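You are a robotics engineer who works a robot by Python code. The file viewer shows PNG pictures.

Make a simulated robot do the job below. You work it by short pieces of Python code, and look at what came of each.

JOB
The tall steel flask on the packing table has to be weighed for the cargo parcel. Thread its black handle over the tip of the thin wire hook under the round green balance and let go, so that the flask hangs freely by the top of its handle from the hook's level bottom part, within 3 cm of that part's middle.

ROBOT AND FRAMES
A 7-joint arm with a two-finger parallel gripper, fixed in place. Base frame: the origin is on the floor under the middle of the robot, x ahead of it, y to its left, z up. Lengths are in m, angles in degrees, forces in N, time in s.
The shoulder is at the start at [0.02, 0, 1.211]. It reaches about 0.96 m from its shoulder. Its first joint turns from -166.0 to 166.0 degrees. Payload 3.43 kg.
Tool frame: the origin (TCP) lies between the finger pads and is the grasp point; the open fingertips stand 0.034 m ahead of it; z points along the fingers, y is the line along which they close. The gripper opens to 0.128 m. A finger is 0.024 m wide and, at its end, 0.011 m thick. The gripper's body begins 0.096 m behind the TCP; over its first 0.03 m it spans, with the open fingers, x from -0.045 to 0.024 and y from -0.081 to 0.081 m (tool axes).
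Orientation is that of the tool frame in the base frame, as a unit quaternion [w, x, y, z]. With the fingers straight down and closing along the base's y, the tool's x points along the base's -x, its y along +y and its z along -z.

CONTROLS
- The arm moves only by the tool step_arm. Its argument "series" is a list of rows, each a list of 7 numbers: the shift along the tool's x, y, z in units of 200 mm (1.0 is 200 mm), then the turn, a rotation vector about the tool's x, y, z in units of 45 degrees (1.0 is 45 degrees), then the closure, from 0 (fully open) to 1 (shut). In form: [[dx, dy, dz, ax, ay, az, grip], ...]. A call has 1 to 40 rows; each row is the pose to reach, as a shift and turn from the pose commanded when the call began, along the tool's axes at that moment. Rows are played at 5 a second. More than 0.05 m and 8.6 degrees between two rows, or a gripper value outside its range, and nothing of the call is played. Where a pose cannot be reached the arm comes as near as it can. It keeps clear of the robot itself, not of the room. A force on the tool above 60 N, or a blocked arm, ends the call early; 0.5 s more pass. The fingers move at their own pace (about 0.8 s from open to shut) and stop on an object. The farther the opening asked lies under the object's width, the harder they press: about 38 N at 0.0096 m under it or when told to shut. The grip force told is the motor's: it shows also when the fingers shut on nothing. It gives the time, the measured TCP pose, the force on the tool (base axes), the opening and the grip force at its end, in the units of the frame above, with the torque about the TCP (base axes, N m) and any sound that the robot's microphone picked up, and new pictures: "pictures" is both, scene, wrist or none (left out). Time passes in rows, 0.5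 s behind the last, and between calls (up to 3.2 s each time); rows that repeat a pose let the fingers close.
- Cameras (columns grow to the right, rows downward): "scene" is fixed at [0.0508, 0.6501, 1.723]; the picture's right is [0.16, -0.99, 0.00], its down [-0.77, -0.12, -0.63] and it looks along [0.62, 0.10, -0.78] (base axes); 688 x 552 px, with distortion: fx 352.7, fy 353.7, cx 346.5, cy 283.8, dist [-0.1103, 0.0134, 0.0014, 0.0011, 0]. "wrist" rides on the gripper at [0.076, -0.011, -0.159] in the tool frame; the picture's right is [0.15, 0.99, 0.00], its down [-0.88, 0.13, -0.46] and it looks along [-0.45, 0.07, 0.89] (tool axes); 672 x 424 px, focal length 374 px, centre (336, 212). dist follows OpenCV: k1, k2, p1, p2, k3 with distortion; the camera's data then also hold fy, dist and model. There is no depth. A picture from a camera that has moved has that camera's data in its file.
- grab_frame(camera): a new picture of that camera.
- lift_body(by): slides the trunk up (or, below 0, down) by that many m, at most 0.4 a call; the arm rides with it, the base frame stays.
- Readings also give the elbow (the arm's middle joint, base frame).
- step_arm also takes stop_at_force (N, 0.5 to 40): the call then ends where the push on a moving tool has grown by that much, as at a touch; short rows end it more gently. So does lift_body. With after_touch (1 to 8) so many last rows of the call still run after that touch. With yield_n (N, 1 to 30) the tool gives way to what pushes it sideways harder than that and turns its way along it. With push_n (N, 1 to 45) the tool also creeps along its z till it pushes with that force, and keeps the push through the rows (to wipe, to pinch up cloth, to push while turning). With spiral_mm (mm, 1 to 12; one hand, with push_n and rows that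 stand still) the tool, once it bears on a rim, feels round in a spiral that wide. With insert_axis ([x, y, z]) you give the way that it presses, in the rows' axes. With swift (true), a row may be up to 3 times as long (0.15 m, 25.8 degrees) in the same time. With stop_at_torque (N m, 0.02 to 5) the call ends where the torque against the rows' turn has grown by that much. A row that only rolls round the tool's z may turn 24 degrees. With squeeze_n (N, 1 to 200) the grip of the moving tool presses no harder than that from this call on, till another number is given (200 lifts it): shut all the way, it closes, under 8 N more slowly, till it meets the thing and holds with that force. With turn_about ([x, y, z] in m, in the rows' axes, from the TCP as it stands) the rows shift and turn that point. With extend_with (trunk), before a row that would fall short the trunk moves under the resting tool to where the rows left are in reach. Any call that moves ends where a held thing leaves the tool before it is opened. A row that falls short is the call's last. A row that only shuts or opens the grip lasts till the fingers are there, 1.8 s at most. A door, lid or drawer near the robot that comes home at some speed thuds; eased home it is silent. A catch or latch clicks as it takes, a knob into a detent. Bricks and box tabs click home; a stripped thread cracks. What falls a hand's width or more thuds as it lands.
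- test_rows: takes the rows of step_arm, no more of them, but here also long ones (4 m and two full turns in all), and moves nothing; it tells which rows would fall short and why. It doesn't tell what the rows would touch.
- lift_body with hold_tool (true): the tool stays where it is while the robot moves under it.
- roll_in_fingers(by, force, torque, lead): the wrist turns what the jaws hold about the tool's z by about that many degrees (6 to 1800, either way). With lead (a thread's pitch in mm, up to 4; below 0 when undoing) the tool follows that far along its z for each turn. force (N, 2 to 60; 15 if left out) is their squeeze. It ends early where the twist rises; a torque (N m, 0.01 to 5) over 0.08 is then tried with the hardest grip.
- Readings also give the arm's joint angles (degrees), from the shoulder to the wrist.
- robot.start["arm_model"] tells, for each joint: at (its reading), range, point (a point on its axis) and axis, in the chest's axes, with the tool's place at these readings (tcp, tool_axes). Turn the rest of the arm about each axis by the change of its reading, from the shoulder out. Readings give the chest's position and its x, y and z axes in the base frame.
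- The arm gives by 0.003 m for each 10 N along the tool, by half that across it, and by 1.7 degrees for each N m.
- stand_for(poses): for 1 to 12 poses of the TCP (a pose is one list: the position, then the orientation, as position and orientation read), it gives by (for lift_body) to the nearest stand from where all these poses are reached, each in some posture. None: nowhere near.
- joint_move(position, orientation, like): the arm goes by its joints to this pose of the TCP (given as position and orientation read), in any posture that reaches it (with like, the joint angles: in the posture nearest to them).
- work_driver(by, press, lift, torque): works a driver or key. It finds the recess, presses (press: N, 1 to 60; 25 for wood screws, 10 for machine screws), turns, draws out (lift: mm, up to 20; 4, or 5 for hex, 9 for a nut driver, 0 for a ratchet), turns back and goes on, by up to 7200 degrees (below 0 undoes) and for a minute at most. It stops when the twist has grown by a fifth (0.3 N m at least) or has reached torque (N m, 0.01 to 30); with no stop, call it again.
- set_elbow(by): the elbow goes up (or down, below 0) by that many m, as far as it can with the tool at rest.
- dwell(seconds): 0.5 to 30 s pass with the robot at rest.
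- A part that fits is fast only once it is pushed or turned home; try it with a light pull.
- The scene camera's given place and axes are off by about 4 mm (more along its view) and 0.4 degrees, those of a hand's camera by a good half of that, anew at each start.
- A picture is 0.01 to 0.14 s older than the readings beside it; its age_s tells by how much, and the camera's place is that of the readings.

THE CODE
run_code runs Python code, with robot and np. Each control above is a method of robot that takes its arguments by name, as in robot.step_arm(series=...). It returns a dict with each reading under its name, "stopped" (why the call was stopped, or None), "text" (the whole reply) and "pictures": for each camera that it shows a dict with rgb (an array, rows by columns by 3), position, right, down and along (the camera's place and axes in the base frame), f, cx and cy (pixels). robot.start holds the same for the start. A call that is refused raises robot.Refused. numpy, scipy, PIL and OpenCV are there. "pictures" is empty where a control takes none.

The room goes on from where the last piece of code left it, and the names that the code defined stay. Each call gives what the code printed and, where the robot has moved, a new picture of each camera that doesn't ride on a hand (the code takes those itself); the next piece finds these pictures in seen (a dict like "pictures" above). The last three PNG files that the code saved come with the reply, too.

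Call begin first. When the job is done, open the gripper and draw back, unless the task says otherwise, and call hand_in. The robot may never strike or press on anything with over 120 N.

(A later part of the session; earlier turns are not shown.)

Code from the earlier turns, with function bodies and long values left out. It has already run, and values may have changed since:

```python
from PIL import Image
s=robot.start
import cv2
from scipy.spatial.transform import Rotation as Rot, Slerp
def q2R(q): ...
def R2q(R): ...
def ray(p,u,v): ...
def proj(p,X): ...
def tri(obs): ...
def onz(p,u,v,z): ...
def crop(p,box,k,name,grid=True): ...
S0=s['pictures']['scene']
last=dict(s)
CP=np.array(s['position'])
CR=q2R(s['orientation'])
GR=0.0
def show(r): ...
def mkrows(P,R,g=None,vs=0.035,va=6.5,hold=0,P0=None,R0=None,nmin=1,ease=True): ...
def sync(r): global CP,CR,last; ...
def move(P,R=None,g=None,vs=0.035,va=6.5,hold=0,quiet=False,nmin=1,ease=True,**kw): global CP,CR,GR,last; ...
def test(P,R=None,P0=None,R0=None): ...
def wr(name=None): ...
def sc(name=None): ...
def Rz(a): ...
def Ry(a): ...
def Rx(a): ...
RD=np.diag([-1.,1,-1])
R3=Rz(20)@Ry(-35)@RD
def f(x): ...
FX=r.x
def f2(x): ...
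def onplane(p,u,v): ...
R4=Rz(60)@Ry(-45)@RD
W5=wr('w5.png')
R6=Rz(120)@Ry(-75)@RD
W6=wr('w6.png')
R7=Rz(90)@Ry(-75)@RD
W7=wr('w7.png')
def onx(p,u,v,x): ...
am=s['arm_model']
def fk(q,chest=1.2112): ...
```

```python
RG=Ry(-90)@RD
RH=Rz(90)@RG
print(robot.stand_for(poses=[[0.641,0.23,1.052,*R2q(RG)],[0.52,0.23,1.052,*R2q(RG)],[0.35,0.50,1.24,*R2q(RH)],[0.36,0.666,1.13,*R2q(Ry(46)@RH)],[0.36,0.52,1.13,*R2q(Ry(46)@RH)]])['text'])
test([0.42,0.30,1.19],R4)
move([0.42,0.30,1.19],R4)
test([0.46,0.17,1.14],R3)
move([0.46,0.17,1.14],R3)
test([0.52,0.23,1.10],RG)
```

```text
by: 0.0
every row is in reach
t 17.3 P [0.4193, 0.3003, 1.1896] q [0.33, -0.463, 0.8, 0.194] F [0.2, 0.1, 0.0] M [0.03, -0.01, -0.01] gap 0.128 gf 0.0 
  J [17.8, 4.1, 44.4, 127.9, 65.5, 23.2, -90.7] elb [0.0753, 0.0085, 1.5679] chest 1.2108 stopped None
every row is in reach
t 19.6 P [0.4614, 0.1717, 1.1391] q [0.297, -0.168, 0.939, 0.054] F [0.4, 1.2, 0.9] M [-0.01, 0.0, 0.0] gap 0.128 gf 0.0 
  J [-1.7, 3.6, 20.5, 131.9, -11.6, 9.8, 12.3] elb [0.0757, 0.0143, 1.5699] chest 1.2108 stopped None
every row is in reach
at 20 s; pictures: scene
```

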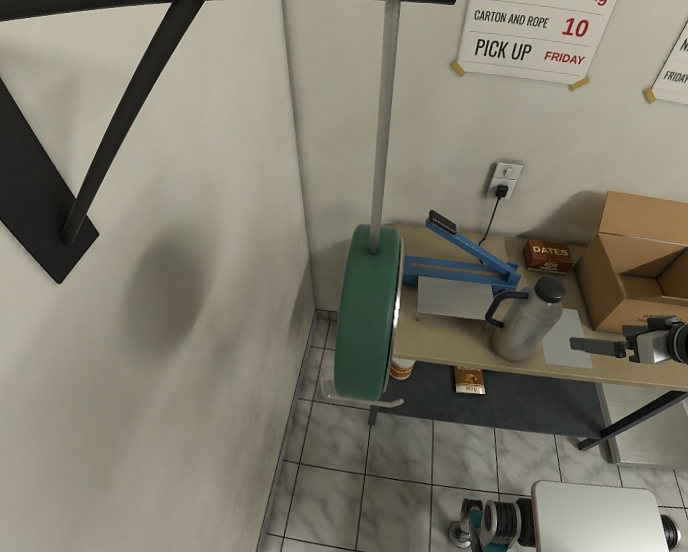

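```python
move([0.52,0.23,1.10],RG)
move([0.52,0.23,1.052],RG,hold=2)
W8=wr('w8.png')
```

```text
t 24.0 P [0.5203, 0.2304, 1.0982] q [0.706, -0.001, 0.708, -0.001] F [-0.1, -0.5, -0.3] M [0.01, -0.03, 0.01] gap 0.128 gf 0.0 
  J [-89.5, 62.4, -50.2, 131.6, 50.7, -55.0, 26.9] elb [0.0509, 0.3311, 1.3562] chest 1.21 stopped None
t 25.8 P [0.5198, 0.2319, 1.0517] q [0.707, -0.001, 0.708, -0.001] F [-0.6, 0.3, -0.2] M [-0.02, -0.01, 0.0] gap 0.128 gf 0.2 
  J [-86.9, 69.2, -45.2, 128.3, 54.7, -57.6, 29.1] elb [0.0643, 0.3435, 1.3144] chest 1.21 stopped None
at 26 s; pictures: scene, w8.png
```

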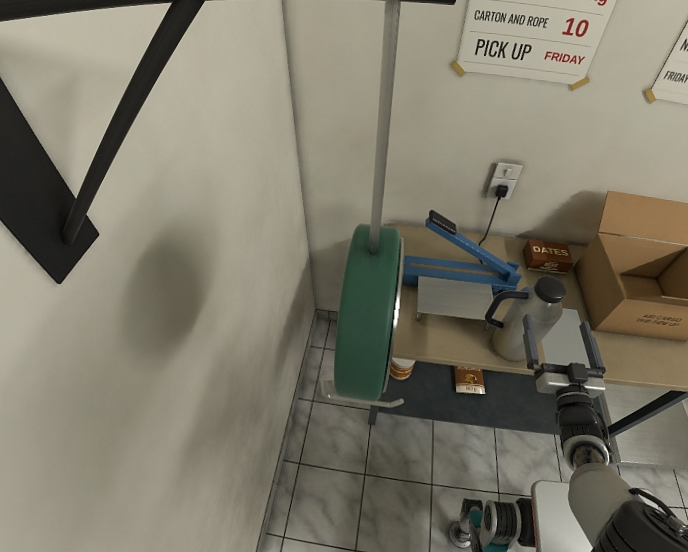

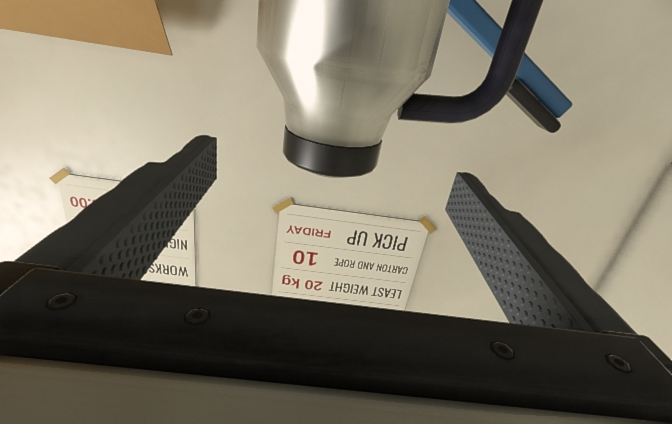

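```python
crop(W8,(245,0,555,190),4,'a.png')
def prof(p,u,v,c=None):
    c=FX[:2] if c is None else c
    o,d=ray(p,u,v);t=((c-o[:2])@d[:2])/(d[:2]@d[:2]);X=o+t*d
    n=np.array([-d[1],d[0]]);n/=np.linalg.norm(n)
    return np.array([(X[:2]-c)@n,X[2]])
for q in [(285,128),(283,153),(381.5,143),(377,168),(286,124),(382,139),(283,102),(390,115),(258,43),(431,74),(259,5),(446,10)]:
    print(q,prof(W8,*q))
for q in [(403,93),(400,119),(430,94),(430,122),(458,96),(462,122),(480,87),(495,105),(490,68),(515,77),(512,5),(540,10)]:
    print(q,onplane(W8,*q))
def oncyl(p,u,v,r):
    o,d=ray(p,u,v);ts=np.linspace(0.1,1.4,13000);X=o+ts[:,None]*d;rr=np.linalg.norm(X[:,:2]-FX[:2],axis=1);return X[np.argmax(rr<r)]
print(oncyl(W8,331,176.5,0.036),oncyl(W8,334,147,0.036))
```

```text
(285, 128) [-0.0376  1.052 ]
(283, 153) [-0.0375  1.0716]
(381.5, 143) [0.0361 1.0519]
(377, 168) [0.0367 1.0719]
(286, 124) [-0.0372  1.0489]
(382, 139) [0.0359 1.0488]
(283, 102) [-0.0407  1.0332]
(390, 115) [0.0379 1.0304]
(258, 43) [-0.0603  0.9965]
(431, 74) [0.0592 0.9979]
(259, 5) [-0.0608  0.9745]
(446, 10) [0.0585 0.9598]
(403, 93) [0.0445 1.0148]
(400, 119) [0.0466 1.0335]
(430, 94) [0.064  1.0126]
(430, 122) [0.0694 1.0323]
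(458, 96) [0.0846 1.0109]
(462, 122) [0.0932 1.0288]
(480, 87) [0.0984 1.0025]
(495, 105) [0.1134 1.0131]
(490, 68) [0.1013 0.9891]
(515, 77) [0.1209 0.9922]
(512, 5) [0.1026 0.9496]
(540, 10) [0.122  0.9496]
[0.6047 0.2299 1.0725] [0.6047 0.2288 1.0511]
at 26 s; pictures: a.png
```

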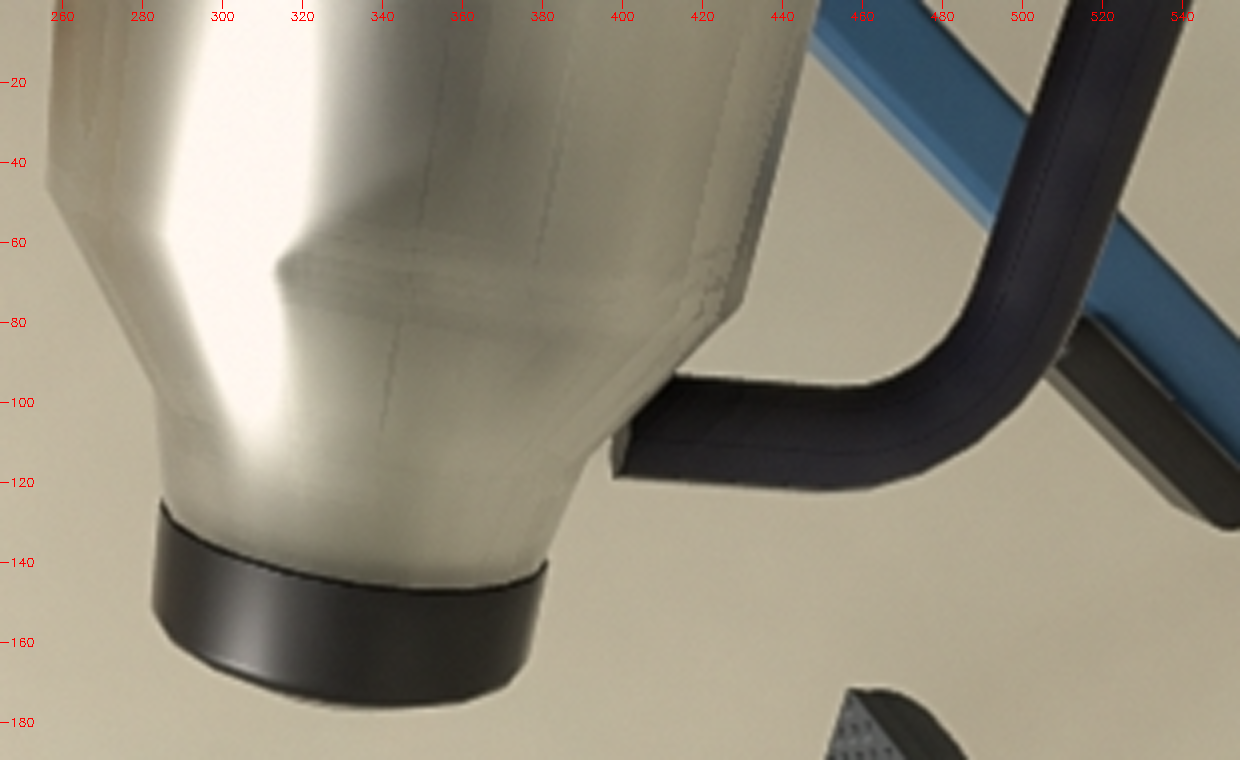

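```python
Pm=np.array(last['position']);Rm=q2R(last['orientation'])
for x in (.012,-.012):
    for y in (-.064,.064):
        print(x,y,proj(W8,Pm+Rm@[x,y,.034]))
move([0.58,0.229,1.059],RG,vs=0.02)
W9=wr('w9.png')
r=move([0.641,0.229,1.059],RG,vs=0.01,stop_at_force=4,hold=2)
W10=wr('w10.png')
```

```text
0.012 -0.064 [[222.7423 138.6632]]
0.012 0.064 [[457.2263 171.8321]]
-0.012 -0.064 [[222.3064 180.4436]]
-0.012 0.064 [[445.1361 210.2697]]
t 27.0 P [0.5811, 0.2308, 1.0595] q [0.707, -0.001, 0.707, 0.0] F [0.6, -1.0, 0.6] M [0.01, 0.02, 0.0] gap 0.128 gf 0.1 
  J [-80.2, 70.6, -48.4, 120.5, 48.9, -54.1, 29.0] elb [0.1092, 0.3388, 1.3095] chest 1.2115 stopped None
t 29.9 P [0.641, 0.2308, 1.0589] q [0.706, -0.002, 0.708, -0.001] F [-0.5, -0.3, -0.2] M [-0.01, -0.01, 0.0] gap 0.128 gf 0.2 
  J [-72.7, 72.6, -49.5, 111.0, 45.2, -51.0, 27.9] elb [0.1501, 0.3235, 1.2956] chest 1.2114 stopped None
at 30 s; pictures: scene, w9.png, w10.png
```

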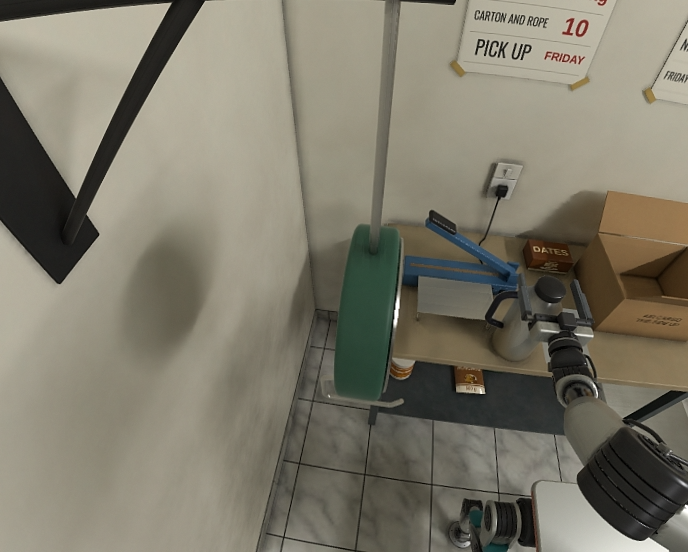

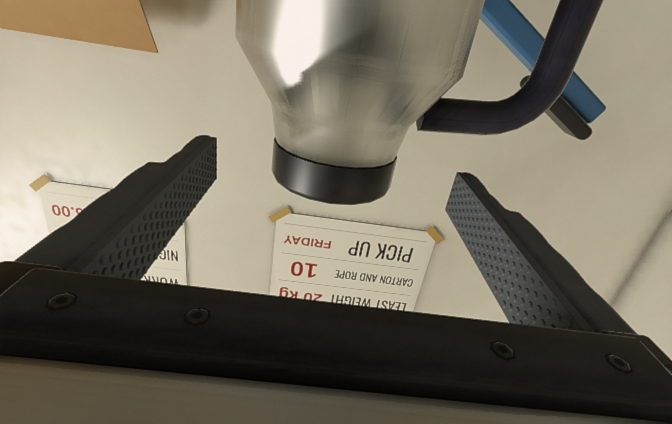

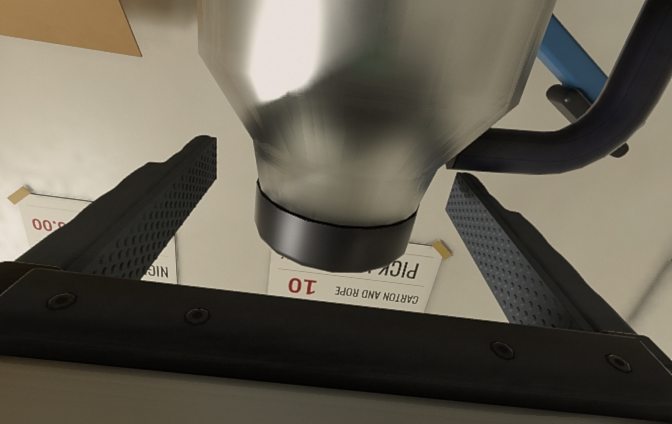

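```python
r=robot.dwell(seconds=2);show(r);F0=np.array(r['wrist_force']);M0=np.array(r['moment'])
def grip(gs,**kw):
    global GR,last
    r=robot.step_arm(series=[[0,0,0,0,0,0,float(g)] for g in gs],**kw);GR=float(gs[-1]);last=r;show(r);return r
r=grip([0.15,0.3,0.36,0.40,0.43,0.46,0.5,0.6,1,1,1]);print(r['text'])
W11=wr('w11.png')
```

```text
t 31.9 P [0.6412, 0.2308, 1.0588] q [0.706, -0.001, 0.708, -0.001] F [-1.0, 0.3, -0.1] M [-0.02, -0.01, -0.01] gap 0.128 gf 0.0 
  J [-72.7, 72.6, -49.5, 111.0, 45.2, -51.0, 27.9] elb [0.1521, 0.3258, 1.2972] chest 1.2114 stopped None
t 34.8 P [0.6412, 0.231, 1.0588] q [0.707, -0.001, 0.707, 0.0] F [0.0, 0.5, 0.6] M [0.0, 0.01, -0.03] gap 0.0731 gf 37.8 
  J [-72.7, 72.6, -49.4, 111.0, 45.1, -51.0, 27.9] elb [0.1532, 0.3238, 1.295] chest 1.2114 stopped None
clock: 34.8
position: [0.6412, 0.231, 1.0588]
orientation: [0.707, -0.001, 0.707, 0.0]
wrist_force: [0.0, 0.5, 0.6]
mean force: [-0.13, 0.5, 0.24]
moment: [0.0, 0.01, -0.03]
finger_gap: 0.0731
gripper_force: 37.8
joint angles: [-72.7, 72.6, -49.4, 111.0, 45.1, -51.0, 27.9]
elbow: [0.1532, 0.3238, 1.295]
joints allow a turn about the tool's z of: [260.0, -280.0]
trunk travel left (down, up): [-0.275, 0.049]
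chest position: [-0.001, 0.0011, 1.2114]
chest axes: [[1.0, 0.0, 0.0], [0.0, 1.0, -0.0001], [0.0, 0.0001, 1.0]]
at 35 s; pictures: scene, w11.png
```

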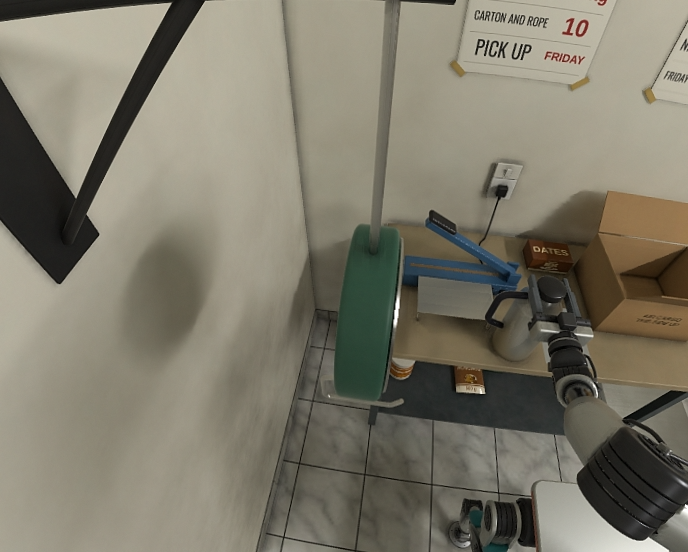

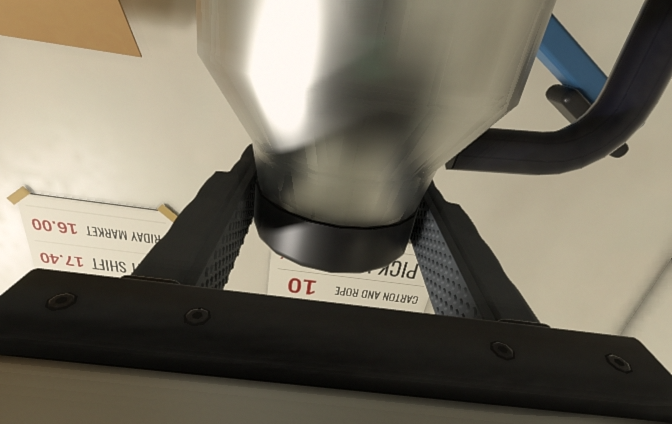

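```python
PG=np.array(last['position']);RGm=q2R(last['orientation'])
move(CP+[0,0,0.02],vs=0.004,hold=2)
r=robot.dwell(seconds=2);show(r);print(r['text'])
W12=wr('w12.png')
```

```text
t 37.1 P [0.6405, 0.2302, 1.0781] q [0.709, 0.0, 0.705, 0.0] F [-0.1, -0.5, -0.4] M [0.07, -0.02, 0.01] gap 0.0694 gf 37.8 
  J [-73.8, 70.6, -51.2, 112.2, 44.0, -49.9, 28.0] elb [0.1443, 0.3253, 1.3095] chest 1.2113 stopped None
t 39.1 P [0.6406, 0.2303, 1.0781] q [0.708, 0.0, 0.706, 0.0] F [-0.3, -1.1, 0.5] M [0.05, -0.03, 0.04] gap 0.0694 gf 38.0 
  J [-73.8, 70.6, -51.2, 112.2, 44.0, -49.9, 28.0] elb [0.1443, 0.3253, 1.3095] chest 1.2113 stopped None
clock: 39.1
position: [0.6406, 0.2303, 1.0781]
orientation: [0.708, 0.0, 0.706, 0.0]
wrist_force: [-0.3, -1.1, 0.5]
mean force: [0.0, -0.85, 0.06]
moment: [0.05, -0.03, 0.04]
finger_gap: 0.0694
gripper_force: 38.0
joint angles: [-73.8, 70.6, -51.2, 112.2, 44.0, -49.9, 28.0]
elbow: [0.1443, 0.3253, 1.3095]
trunk travel left (down, up): [-0.275, 0.049]
chest position: [-0.001, 0.0009, 1.2113]
chest axes: [[1.0, 0.0, 0.0], [0.0, 1.0, 0.0001], [0.0, -0.0001, 1.0]]
at 39 s; pictures: scene, w12.png
```

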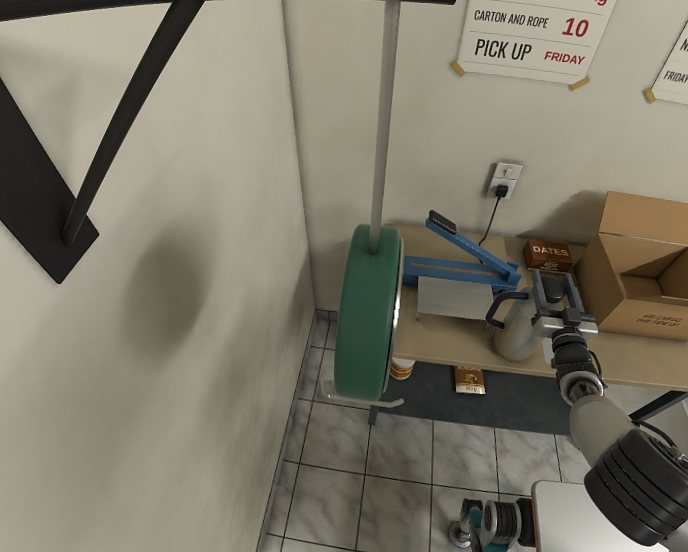

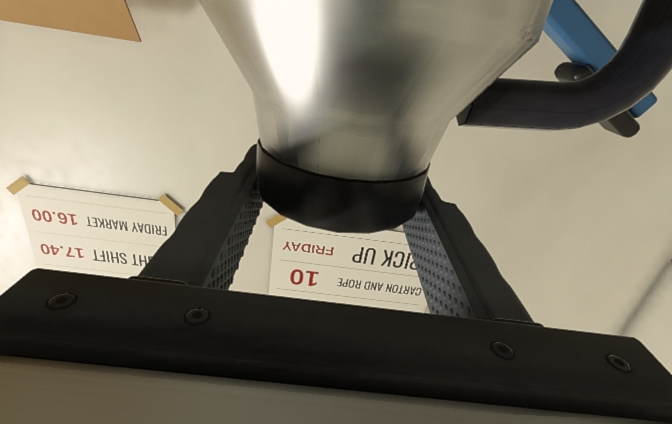

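```python
crop(W12,(190,0,672,260),2.5,'a.png')
crop(W11,(190,20,672,280),2.5,'b.png')
S12=sc()
a=cv2.resize(S0['rgb'][260:380,470:610],None,fx=5,fy=5,interpolation=cv2.INTER_CUBIC);b=cv2.resize(S12['rgb'][260:380,470:610],None,fx=5,fy=5,interpolation=cv2.INTER_CUBIC)
Image.fromarray(np.hstack([a,b])).save('c.png')
for p,pts in [(W11,[(258,180),(417,212),(197,54),(519,107)]),(W12,[(258,139),(429,164),(540,39)])]:
    for q in pts: print(q,prof(p,*q))
print(onplane(W11,447,166),onplane(W12,458,123),onplane(W11,545,174),onplane(W12,565,129))
```

```text
(258, 180) [-0.0362  1.05  ]
(417, 212) [0.0371 1.0525]
(197, 54) [-0.06    1.0006]
(519, 107) [0.0615 1.0002]
(258, 139) [-0.0371  1.0509]
(429, 164) [0.0372 1.0496]
(540, 39) [0.0611 0.9981]
[0.0466 1.0334] [0.0465 1.0334] [0.0917 1.0306] [0.0929 1.0292]
at 39 s; pictures: a.png, b.png, c.png
```

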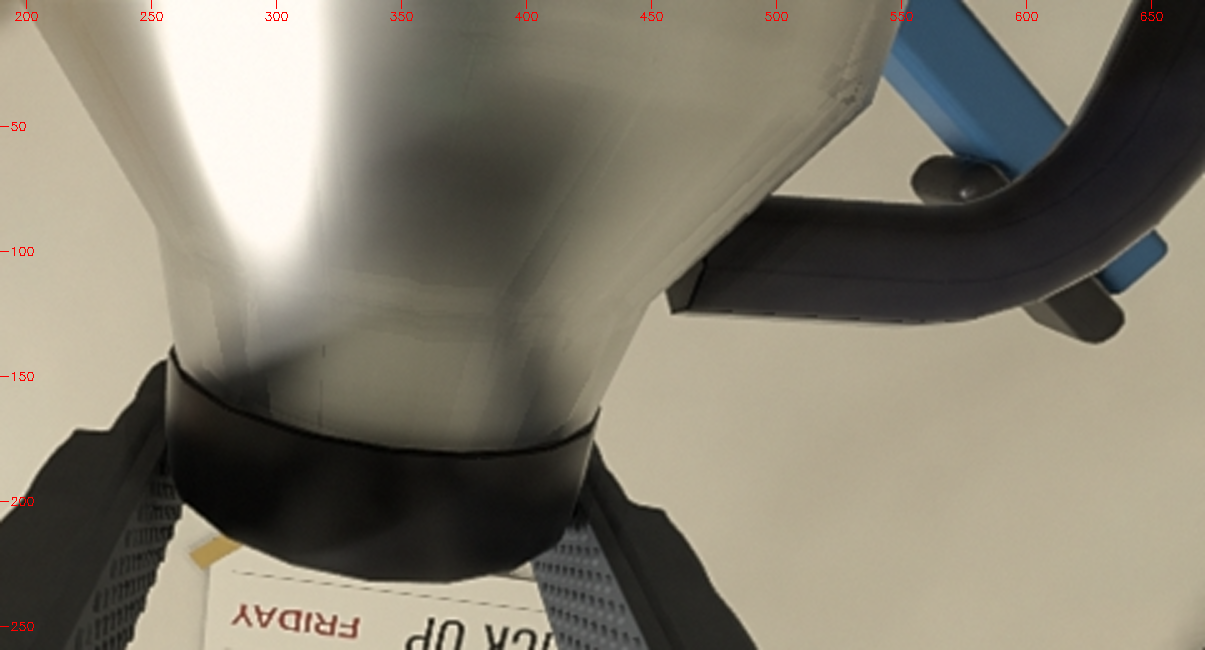

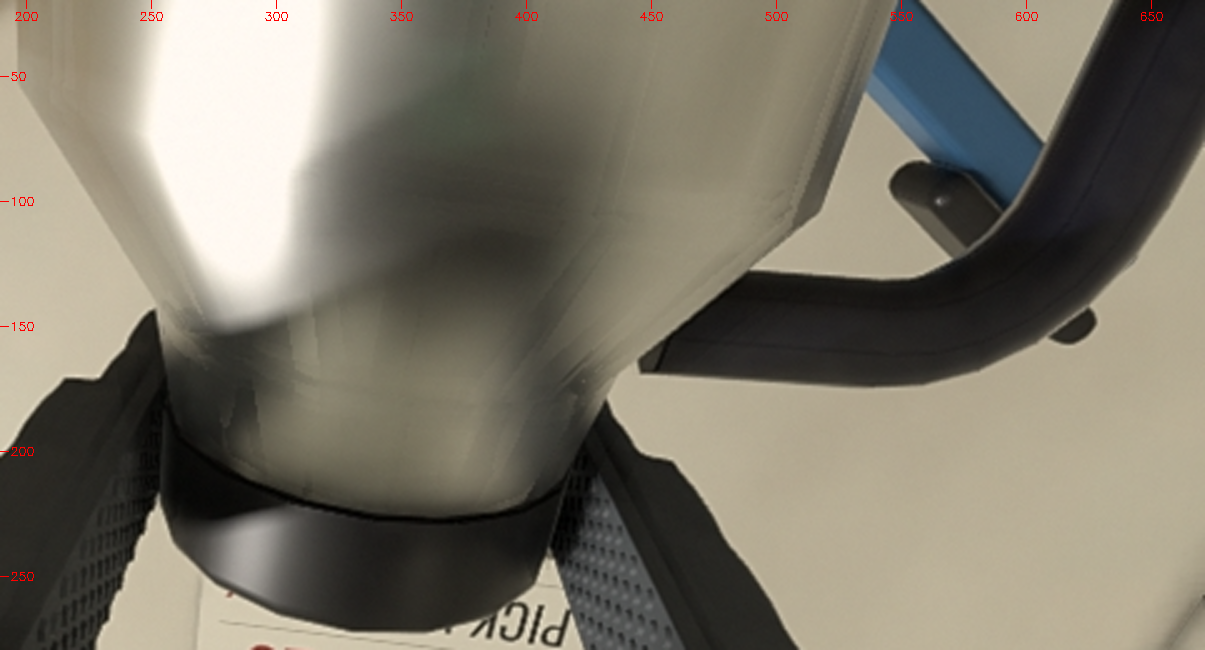

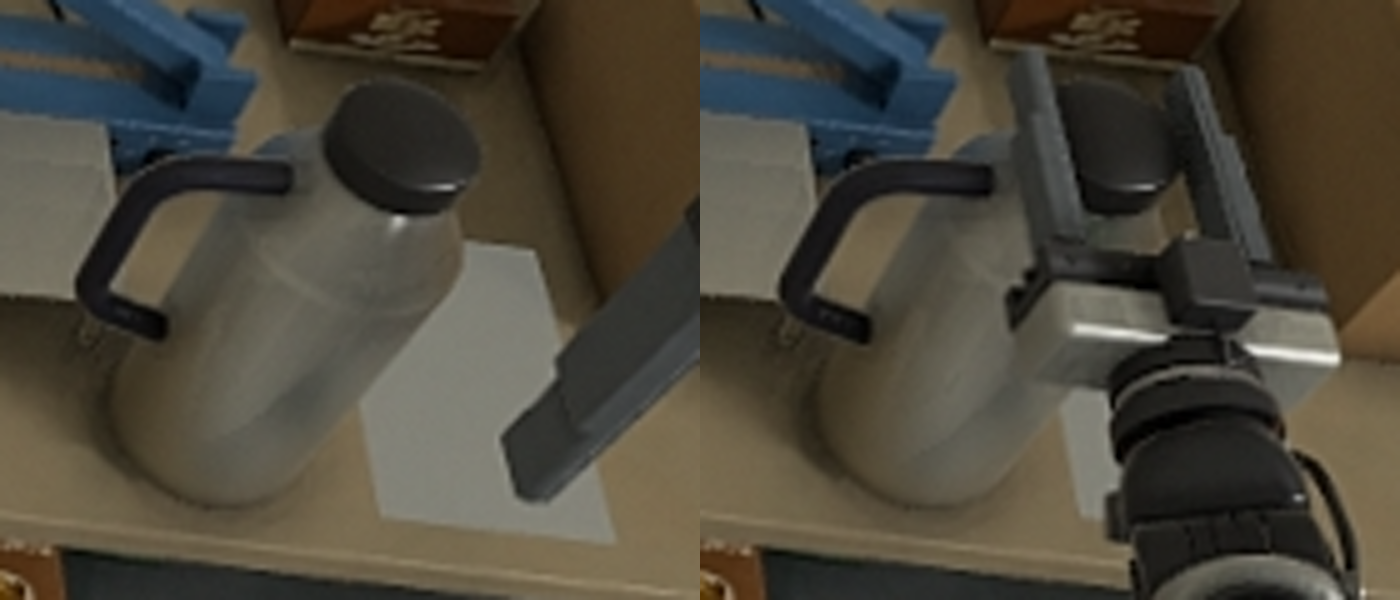

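```python
r=move(CP+[0,0,-0.004],vs=0.001,stop_at_force=10,ease=False)
r=robot.dwell(seconds=1);show(r);print(r['mean force'])
r=move(CP+[0,0,-0.004],vs=0.001,stop_at_force=10,ease=False)
r=robot.dwell(seconds=1);show(r);print(r['mean force'])
```

```text
t 40.3 P [0.6404, 0.2299, 1.078] q [0.709, -0.001, 0.705, 0.002] F [-0.9, -2.1, 7.8] M [0.02, 0.09, 0.01] gap 0.0694 gf 37.3 
  J [-73.7, 70.7, -51.1, 112.1, 44.1, -50.1, 28.1] elb [0.149, 0.3281, 1.3104] chest 1.2114 stopped None
t 41.3 P [0.6405, 0.2299, 1.078] q [0.709, 0.0, 0.705, 0.002] F [-0.6, -1.8, 7.0] M [0.05, 0.05, 0.0] gap 0.0694 gf 38.0 
  J [-73.7, 70.7, -51.1, 112.1, 44.1, -50.1, 28.1] elb [0.149, 0.3281, 1.3104] chest 1.2113 stopped None
[-0.13, -1.97, 7.65]
t 42.6 P [0.6418, 0.2288, 1.0783] q [0.71, 0.001, 0.704, 0.002] F [-0.5, -3.3, 14.6] M [0.02, 0.17, 0.03] gap 0.0694 gf 38.2 
  J [-73.5, 70.9, -51.0, 112.0, 44.3, -50.3, 28.2] elb [0.1442, 0.3238, 1.3086] chest 1.2108 stopped None
t 43.6 P [0.6418, 0.229, 1.0784] q [0.711, 0.001, 0.703, 0.002] F [-0.9, -3.9, 14.1] M [0.06, 0.12, 0.01] gap 0.0694 gf 37.1 
  J [-73.5, 71.0, -51.0, 111.9, 44.5, -50.4, 28.1] elb [0.1454, 0.3235, 1.3074] chest 1.2108 stopped None
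[-0.74, -3.53, 15.17]
at 44 s; pictures: scene
```

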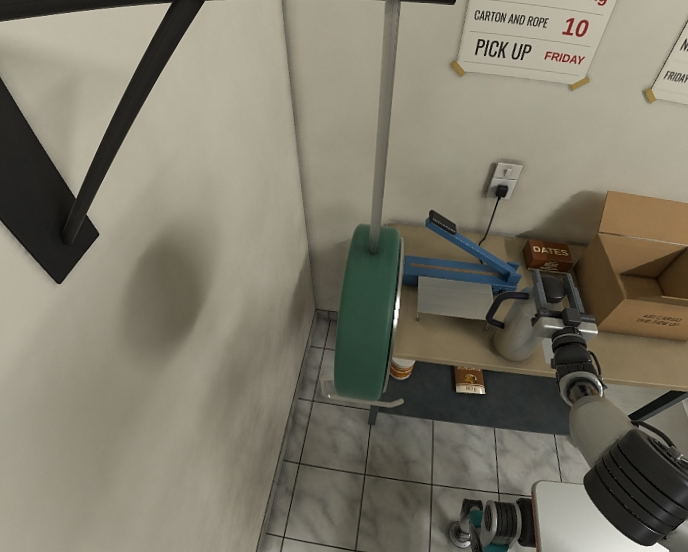

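```python
r=move(CP+[0,0,0.008],vs=0.002,ease=False)
r=grip([0.4,0.3,0.3])
r=move([0.641,0.229,1.064],RG,vs=0.005,hold=1)
r=grip([0.38,0.42,0.46,0.5,0.6,1,1,1])
for i in range(5):
    r=move(CP+[0,0,0.002],vs=0.001,ease=False,hold=3,quiet=True)
    print(CP[2],r['position'],r.get('mean force'),r['moment'],r['finger_gap'],r['gripper_force'],r['stopped'])
W13=wr('w13.png')
```

```text
t 45.2 P [0.6394, 0.2295, 1.0788] q [0.709, -0.001, 0.706, 0.001] F [0.6, -0.8, -0.2] M [0.05, -0.18, 0.02] gap 0.0694 gf 37.6 
  J [-73.8, 70.5, -51.0, 112.2, 44.3, -50.1, 27.8] elb [0.1435, 0.3241, 1.3072] chest 1.2121 stopped None
t 46.3 P [0.641, 0.2319, 1.0793] q [0.706, -0.001, 0.709, 0.001] F [0.4, 0.7, -0.3] M [-0.03, 0.0, -0.02] gap 0.0895 gf 0.0 
  J [-73.8, 70.1, -51.0, 112.3, 43.9, -49.5, 27.6] elb [0.1413, 0.324, 1.312] chest 1.2121 stopped None
t 47.5 P [0.6423, 0.2325, 1.0641] q [0.706, -0.001, 0.708, 0.0] F [-0.1, 0.2, -0.1] M [0.02, -0.01, 0.02] gap 0.0895 gf 0.0 
  J [-73.2, 71.9, -50.0, 111.2, 45.1, -50.2, 27.7] elb [0.149, 0.3282, 1.3024] chest 1.2121 stopped None
t 49.7 P [0.6411, 0.231, 1.0649] q [0.706, 0.001, 0.708, 0.0] F [-0.2, -1.1, -0.7] M [0.0, 0.03, 0.0] gap 0.0717 gf 37.4 
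  J [-73.1, 71.9, -50.0, 111.3, 45.0, -50.3, 27.8] elb [0.1494, 0.3256, 1.3013] chest 1.2121 stopped None
1.066 [0.6406, 0.2308, 1.0653] [0.25, 0.47, -5.45] [-0.09, -0.02, 0.01] 0.0717 36.5 None
1.068 [0.6413, 0.2318, 1.0672] [0.5, -0.24, -6.12] [-0.08, -0.02, 0.0] 0.0717 37.0 None
1.07 [0.6414, 0.2311, 1.0684] [-0.29, -0.27, -6.42] [-0.09, -0.01, 0.0] 0.0717 36.7 None
1.072 [0.6408, 0.2323, 1.0703] [-0.3, -0.2, -6.17] [-0.06, -0.01, 0.0] 0.0717 37.0 None
1.074 [0.6405, 0.2312, 1.0732] [0.05, 0.35, -6.5] [-0.07, -0.02, -0.05] 0.0717 37.2 None
at 56 s; pictures: scene, w13.png
```

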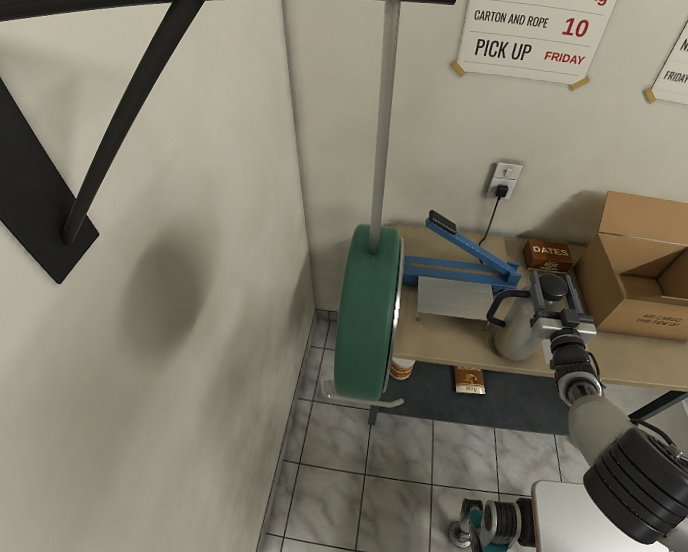

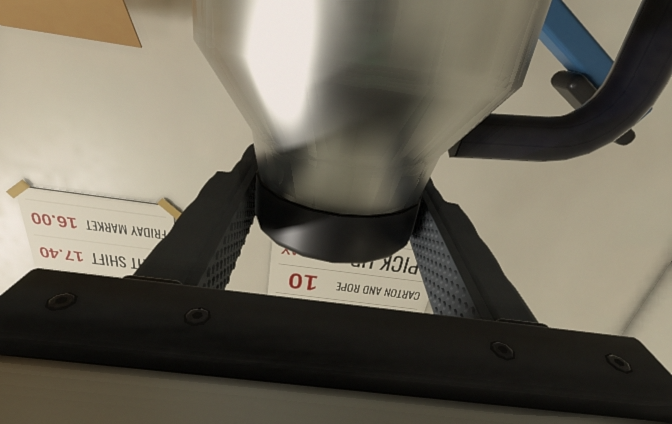

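```python
def shift(pa,pb,box):
    x0,y0,x1,y1=box
    a=cv2.cvtColor(pa['rgb'],cv2.COLOR_RGB2GRAY).astype(np.float32);b=cv2.cvtColor(pb['rgb'],cv2.COLOR_RGB2GRAY).astype(np.float32)
    m=cv2.matchTemplate(b,a[y0:y1,x0:x1],cv2.TM_CCOEFF_NORMED);_,mx,_,(x,y)=cv2.minMaxLoc(m)
    dx=0.5*(m[y,x-1]-m[y,x+1])/(m[y,x-1]-2*m[y,x]+m[y,x+1]);dy=0.5*(m[y-1,x]-m[y+1,x])/(m[y-1,x]-2*m[y,x]+m[y+1,x])
    return np.round([x+dx-x0,y+dy-y0,mx],2)
BOX=(435,105,520,168)
r=robot.dwell(seconds=8);print(r['mean force'],r['finger_gap'],shift(W13,wr(),BOX))
r=move(CP+[0,0,-0.004],vs=0.001,ease=False,hold=3,quiet=True);print(r['position'],r['mean force'],r['finger_gap'],shift(W13,wr(),BOX))
for n in [32,26,20,15,11,8]:
    r=robot.step_arm(series=[[0,0,0,0,0,0,1.]]*8,squeeze_n=n);last=r
    print(n,r['position'],r['mean force'],r['finger_gap'],r['gripper_force'],r['stopped'],shift(W13,wr(),BOX))
    if r['mean force'][2]>-4: break
```

```text
[0.0, -0.01, -6.27] 0.0717 [0.04 0.02 1.  ]
[0.6403, 0.2291, 1.0674] [0.15, 0.33, -6.52] 0.0717 [0.06 0.02 1.  ]
32 [0.6407, 0.2299, 1.0673] [0.12, 0.02, -6.27] 0.0717 36.8 None [0.07 0.02 1.  ]
26 [0.641, 0.23, 1.0669] [-0.09, -0.22, -6.36] 0.0722 24.6 None [0.18 0.09 1.  ]
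20 [0.6408, 0.2302, 1.0671] [-0.04, 0.15, -6.37] 0.0723 20.1 None [0.22 0.11 1.  ]
15 [0.6411, 0.2305, 1.0679] [0.11, -0.27, -6.46] 0.0726 15.7 None [0.35 0.2  1.  ]
11 [0.6407, 0.2306, 1.0681] [-0.08, 0.03, -6.22] 0.0727 12.4 None [0.39 0.21 1.  ]
8 [0.641, 0.2307, 1.0678] [0.17, -0.11, -6.38] 0.0726 8.4 None [0.37 0.17 1.  ]
at 76 s; pictures: scene
```

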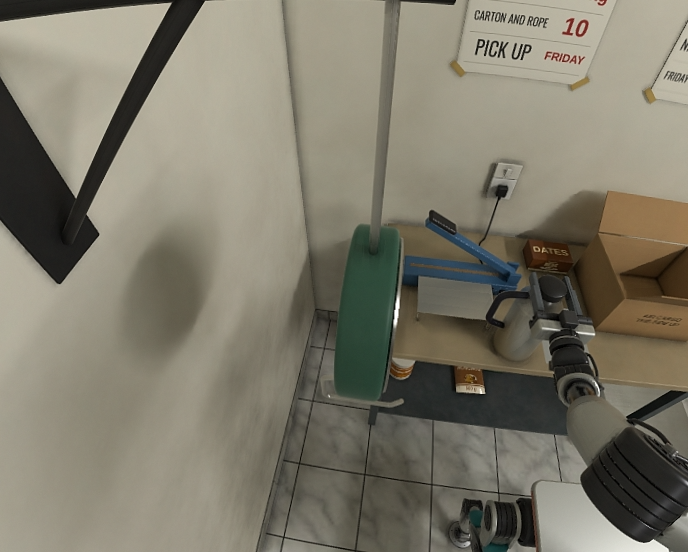

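```python
r=robot.step_arm(series=[[0,0,0,0,0,0,1.]]*8,squeeze_n=200);last=r
print(r['position'],r['mean force'],r['finger_gap'],r['gripper_force'],r['stopped'],shift(W13,wr(),BOX))
def chk(r): print(r['position'],r.get('mean force'),r['moment'],r['finger_gap'],r['gripper_force'],r['stopped'],shift(W13,wr(),BOX))
r=move(CP+[0,0,0.02],vs=0.004,hold=3,quiet=True);chk(r)
r=move(CP+[0,0,-0.018],vs=0.008,hold=3,quiet=True);chk(r)
r=move(CP+[0,0,0.02],vs=0.012,hold=3,quiet=True);chk(r)
W14=wr('w14.png')
```

```text
[0.6402, 0.2316, 1.0677] [0.07, -0.08, -6.25] 0.072 34.8 None [0.24 0.13 1.  ]
[0.6403, 0.2297, 1.0886] [-0.02, 0.05, -6.53] [-0.08, -0.02, 0.01] 0.072 35.4 None [0.24 0.13 1.  ]
[0.6411, 0.2301, 1.0716] [0.01, -0.23, -6.11] [-0.04, -0.01, 0.0] 0.072 35.6 None [0.25 0.13 1.  ]
[0.6414, 0.2317, 1.0918] [0.17, 0.0, -6.53] [-0.09, 0.01, 0.01] 0.072 35.5 None [0.26 0.13 1.  ]
at 83 s; pictures: scene, w14.png
```

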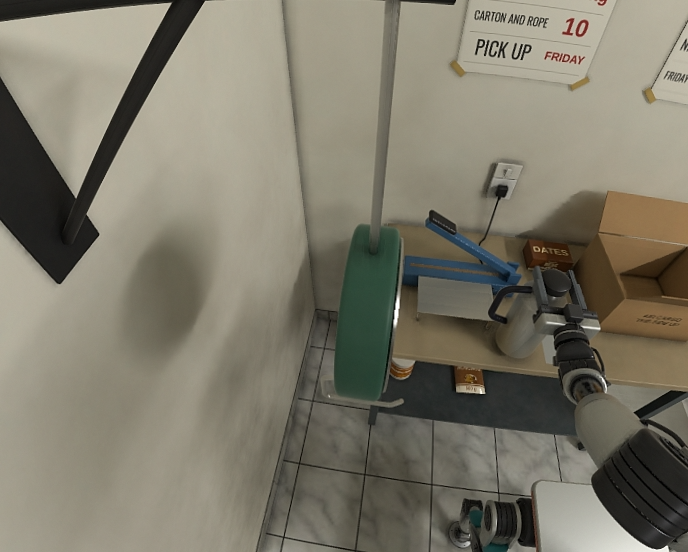

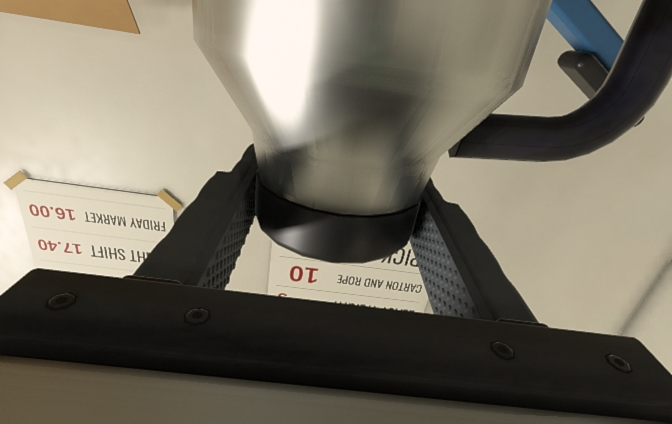

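```python
r=move([0.62,0.24,1.21],RG,vs=0.01,hold=2);chk(r)
Rm45=Rz(45)@RG
test([0.52,0.41,1.25],Rm45)
r=move([0.52,0.41,1.25],Rm45,vs=0.012,va=2.5,hold=2);chk(r)
test([0.342,0.49,1.267],RH)
```

```text
t 86.3 P [0.6206, 0.2425, 1.2088] q [0.707, -0.001, 0.707, 0.001] F [0.2, 0.3, -6.6] M [-0.08, -0.03, -0.03] gap 0.072 gf 35.4 
  J [-83.3, 53.1, -61.7, 118.6, 38.3, -41.2, 19.7] elb [0.0864, 0.2905, 1.4159] chest 1.2117 stopped None
[0.6206, 0.2425, 1.2088] [-0.16, 0.04, -6.49] [-0.08, -0.03, -0.03] 0.072 35.4 None [0.31 0.13 1.  ]
every row is in reach
t 91.6 P [0.5187, 0.4107, 1.2481] q [0.654, -0.271, 0.653, 0.271] F [-0.2, -0.1, -6.6] M [-0.05, -0.06, 0.0] gap 0.072 gf 35.6 
  J [-81.3, 36.7, -54.5, 123.5, -11.7, -63.4, 34.9] elb [0.0857, 0.2295, 1.4907] chest 1.2118 stopped None
[0.5187, 0.4107, 1.2481] [-0.21, 0.24, -6.56] [-0.05, -0.06, 0.0] 0.072 35.6 None [0.35 0.22 0.93]
every row is in reach
at 92 s; pictures: scene
```

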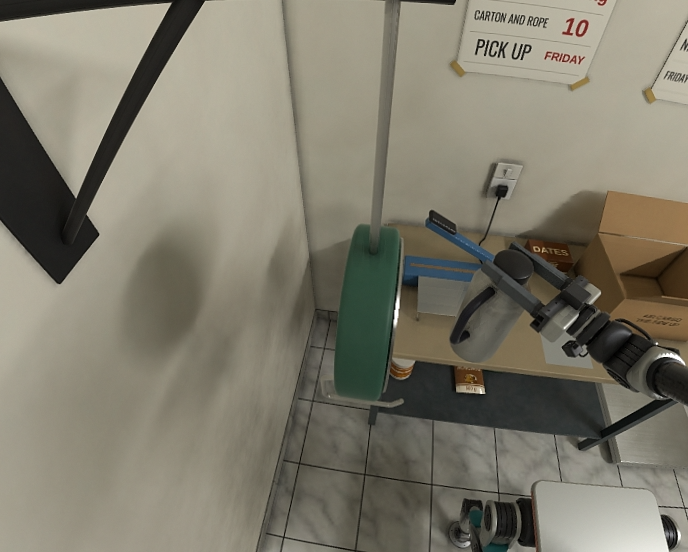

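```python
r=move([0.342,0.49,1.267],RH,vs=0.012,va=2.2,hold=3);chk(r)
W15=wr('w15.png')
HOOK=np.array([[0.2607,0.5955,1.182],[0.2607,0.611,1.158],[0.2607,0.721,1.158],[0.2607,0.7213,1.228],[0.2607,0.659,1.256],[0.2607,0.659,1.329]])
print(proj(W15,HOOK))
```

```text
t 97.7 P [0.3407, 0.4908, 1.2658] q [0.501, -0.5, 0.5, 0.499] F [-0.7, 0.5, -5.8] M [0.02, -0.05, 0.03] gap 0.072 gf 35.4 
  J [-80.0, 32.2, -51.6, 122.6, -49.5, -87.7, 42.4] elb [0.0816, 0.2049, 1.5048] chest 1.2117 stopped None
[0.3407, 0.4908, 1.2658] [0.12, 0.03, -6.27] [0.02, -0.05, 0.03] 0.072 35.4 None [0.38 0.26 0.93]
[[480.3914  32.0869]
 [484.1631  -9.3261]
 [441.5917  -0.5222]
 [422.0628  79.6382]
 [428.444  122.6959]
 [408.7874 197.3982]]
at 98 s; pictures: scene, w15.png
```

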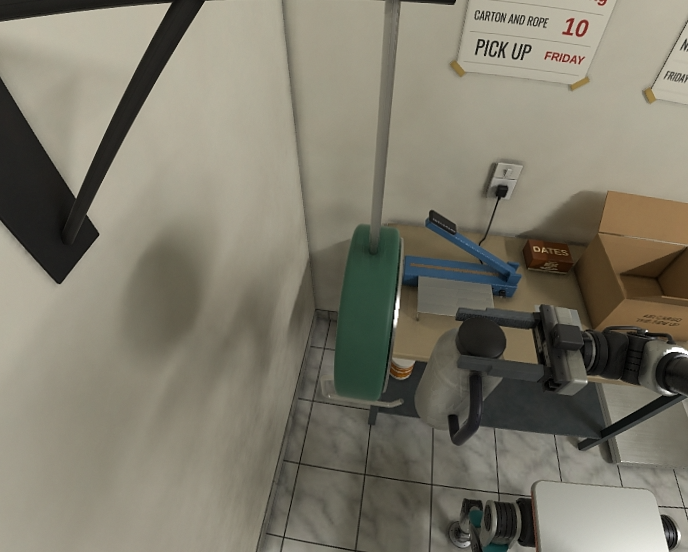

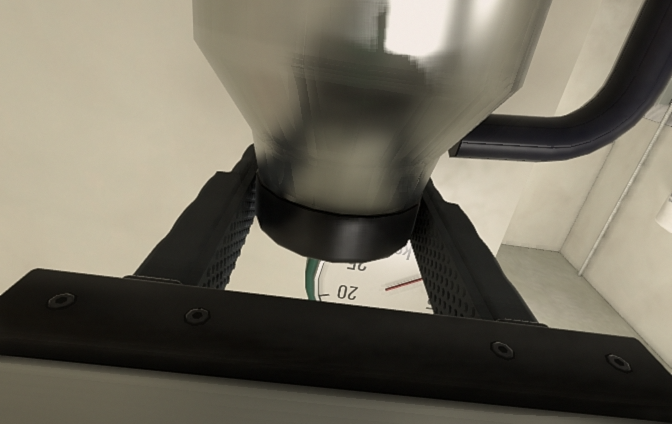

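```python
ZG=1.0645
HC=np.array([[0.046,1.0235],[0.066,1.022],[0.088,1.020],[0.104,1.009],[0.111,0.991],[0.112,0.95],[0.112,0.915],[0.108,0.899],[0.097,0.888],[0.077,0.880],[0.06,0.874]])
def fl2w(rz,P,R):
    rz=np.atleast_2d(rz);return P+np.stack([ZG-rz[:,1],rz[:,0],0*rz[:,0]],1)@R.T
def overlay(p,r,box,k,name):
    P=np.array(r['position']);R=q2R(r['orientation'])
    x0,y0,x1,y1=box
    c=cv2.resize(p['rgb'][y0:y1,x0:x1],None,fx=k,fy=k,interpolation=cv2.INTER_CUBIC).copy()
    def pl(X,col):
        uv=(proj(p,X)-[x0,y0]+.5)*k
        cv2.polylines(c,[np.round(uv).astype(np.int32)],False,col,1)
    pl(fl2w(HC,P,R),(255,255,0));pl(HOOK,(255,0,0))
    a=np.linspace(0,2*np.pi,40)
    for rr,z in [(0.06,0.778),(0.06,0.999),(0.0365,1.072)]:
        pl(P+np.stack([ZG-z+0*a,rr*np.cos(a),rr*np.sin(a)],1)@R.T,(0,255,255))
    Image.fromarray(c).save(name)
overlay(sc(),last,(300,290,540,460),5,'a.png')
overlay(W15,last,(0,0,672,424),2,'b.png')
```

```text
at 98 s; pictures: a.png, b.png
```

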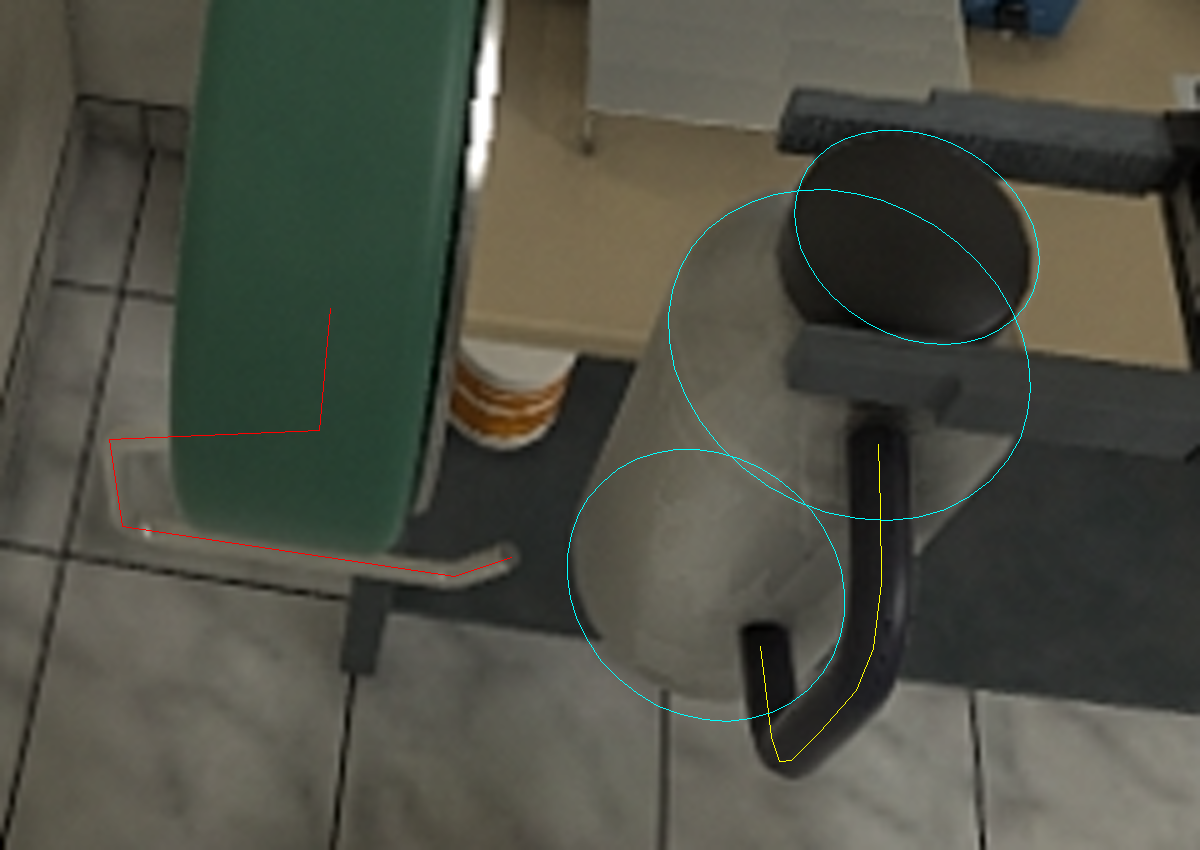

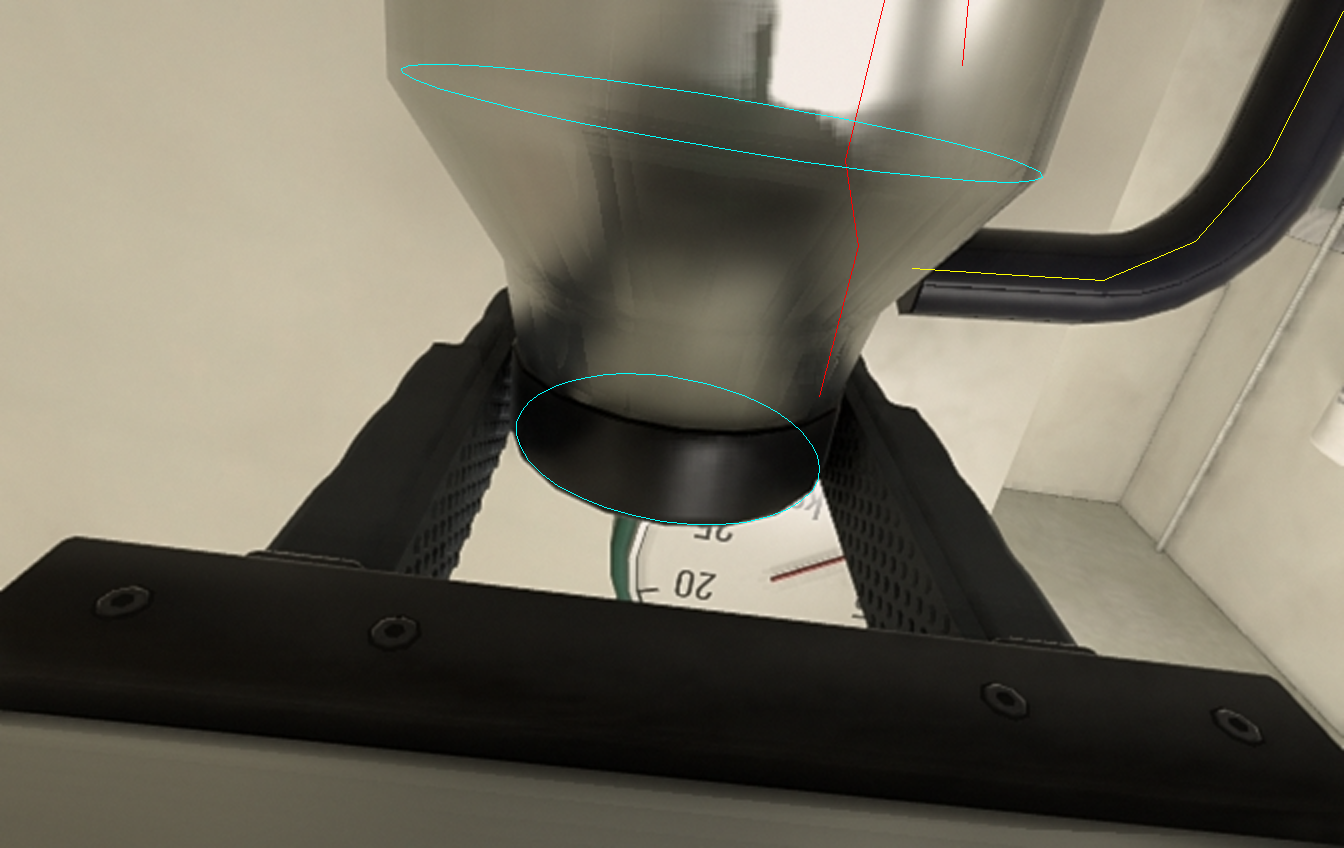

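```python
r=move([0.342,0.572,1.267],RH,vs=0.005,hold=2,stop_at_force=3);chk(r)
W16=wr('w16.png')
overlay(W16,last,(400,0,672,220),4,'b.png')
overlay(sc(),last,(300,290,540,460),5,'a.png')
```

```text
t 103.4 P [0.342, 0.5733, 1.2667] q [0.501, -0.5, 0.5, 0.499] F [-0.5, 0.4, -6.3] M [-0.01, -0.04, 0.02] gap 0.072 gf 35.4 
  J [-82.8, 37.6, -48.0, 111.7, -42.7, -79.7, 46.7] elb [0.0787, 0.2321, 1.4818] chest 1.2119 stopped None
[0.342, 0.5733, 1.2667] [-0.14, 0.08, -6.32] [-0.01, -0.04, 0.02] 0.072 35.4 None [0.54 0.2  0.96]
at 103 s; pictures: scene, w16.png, b.png, a.png
```

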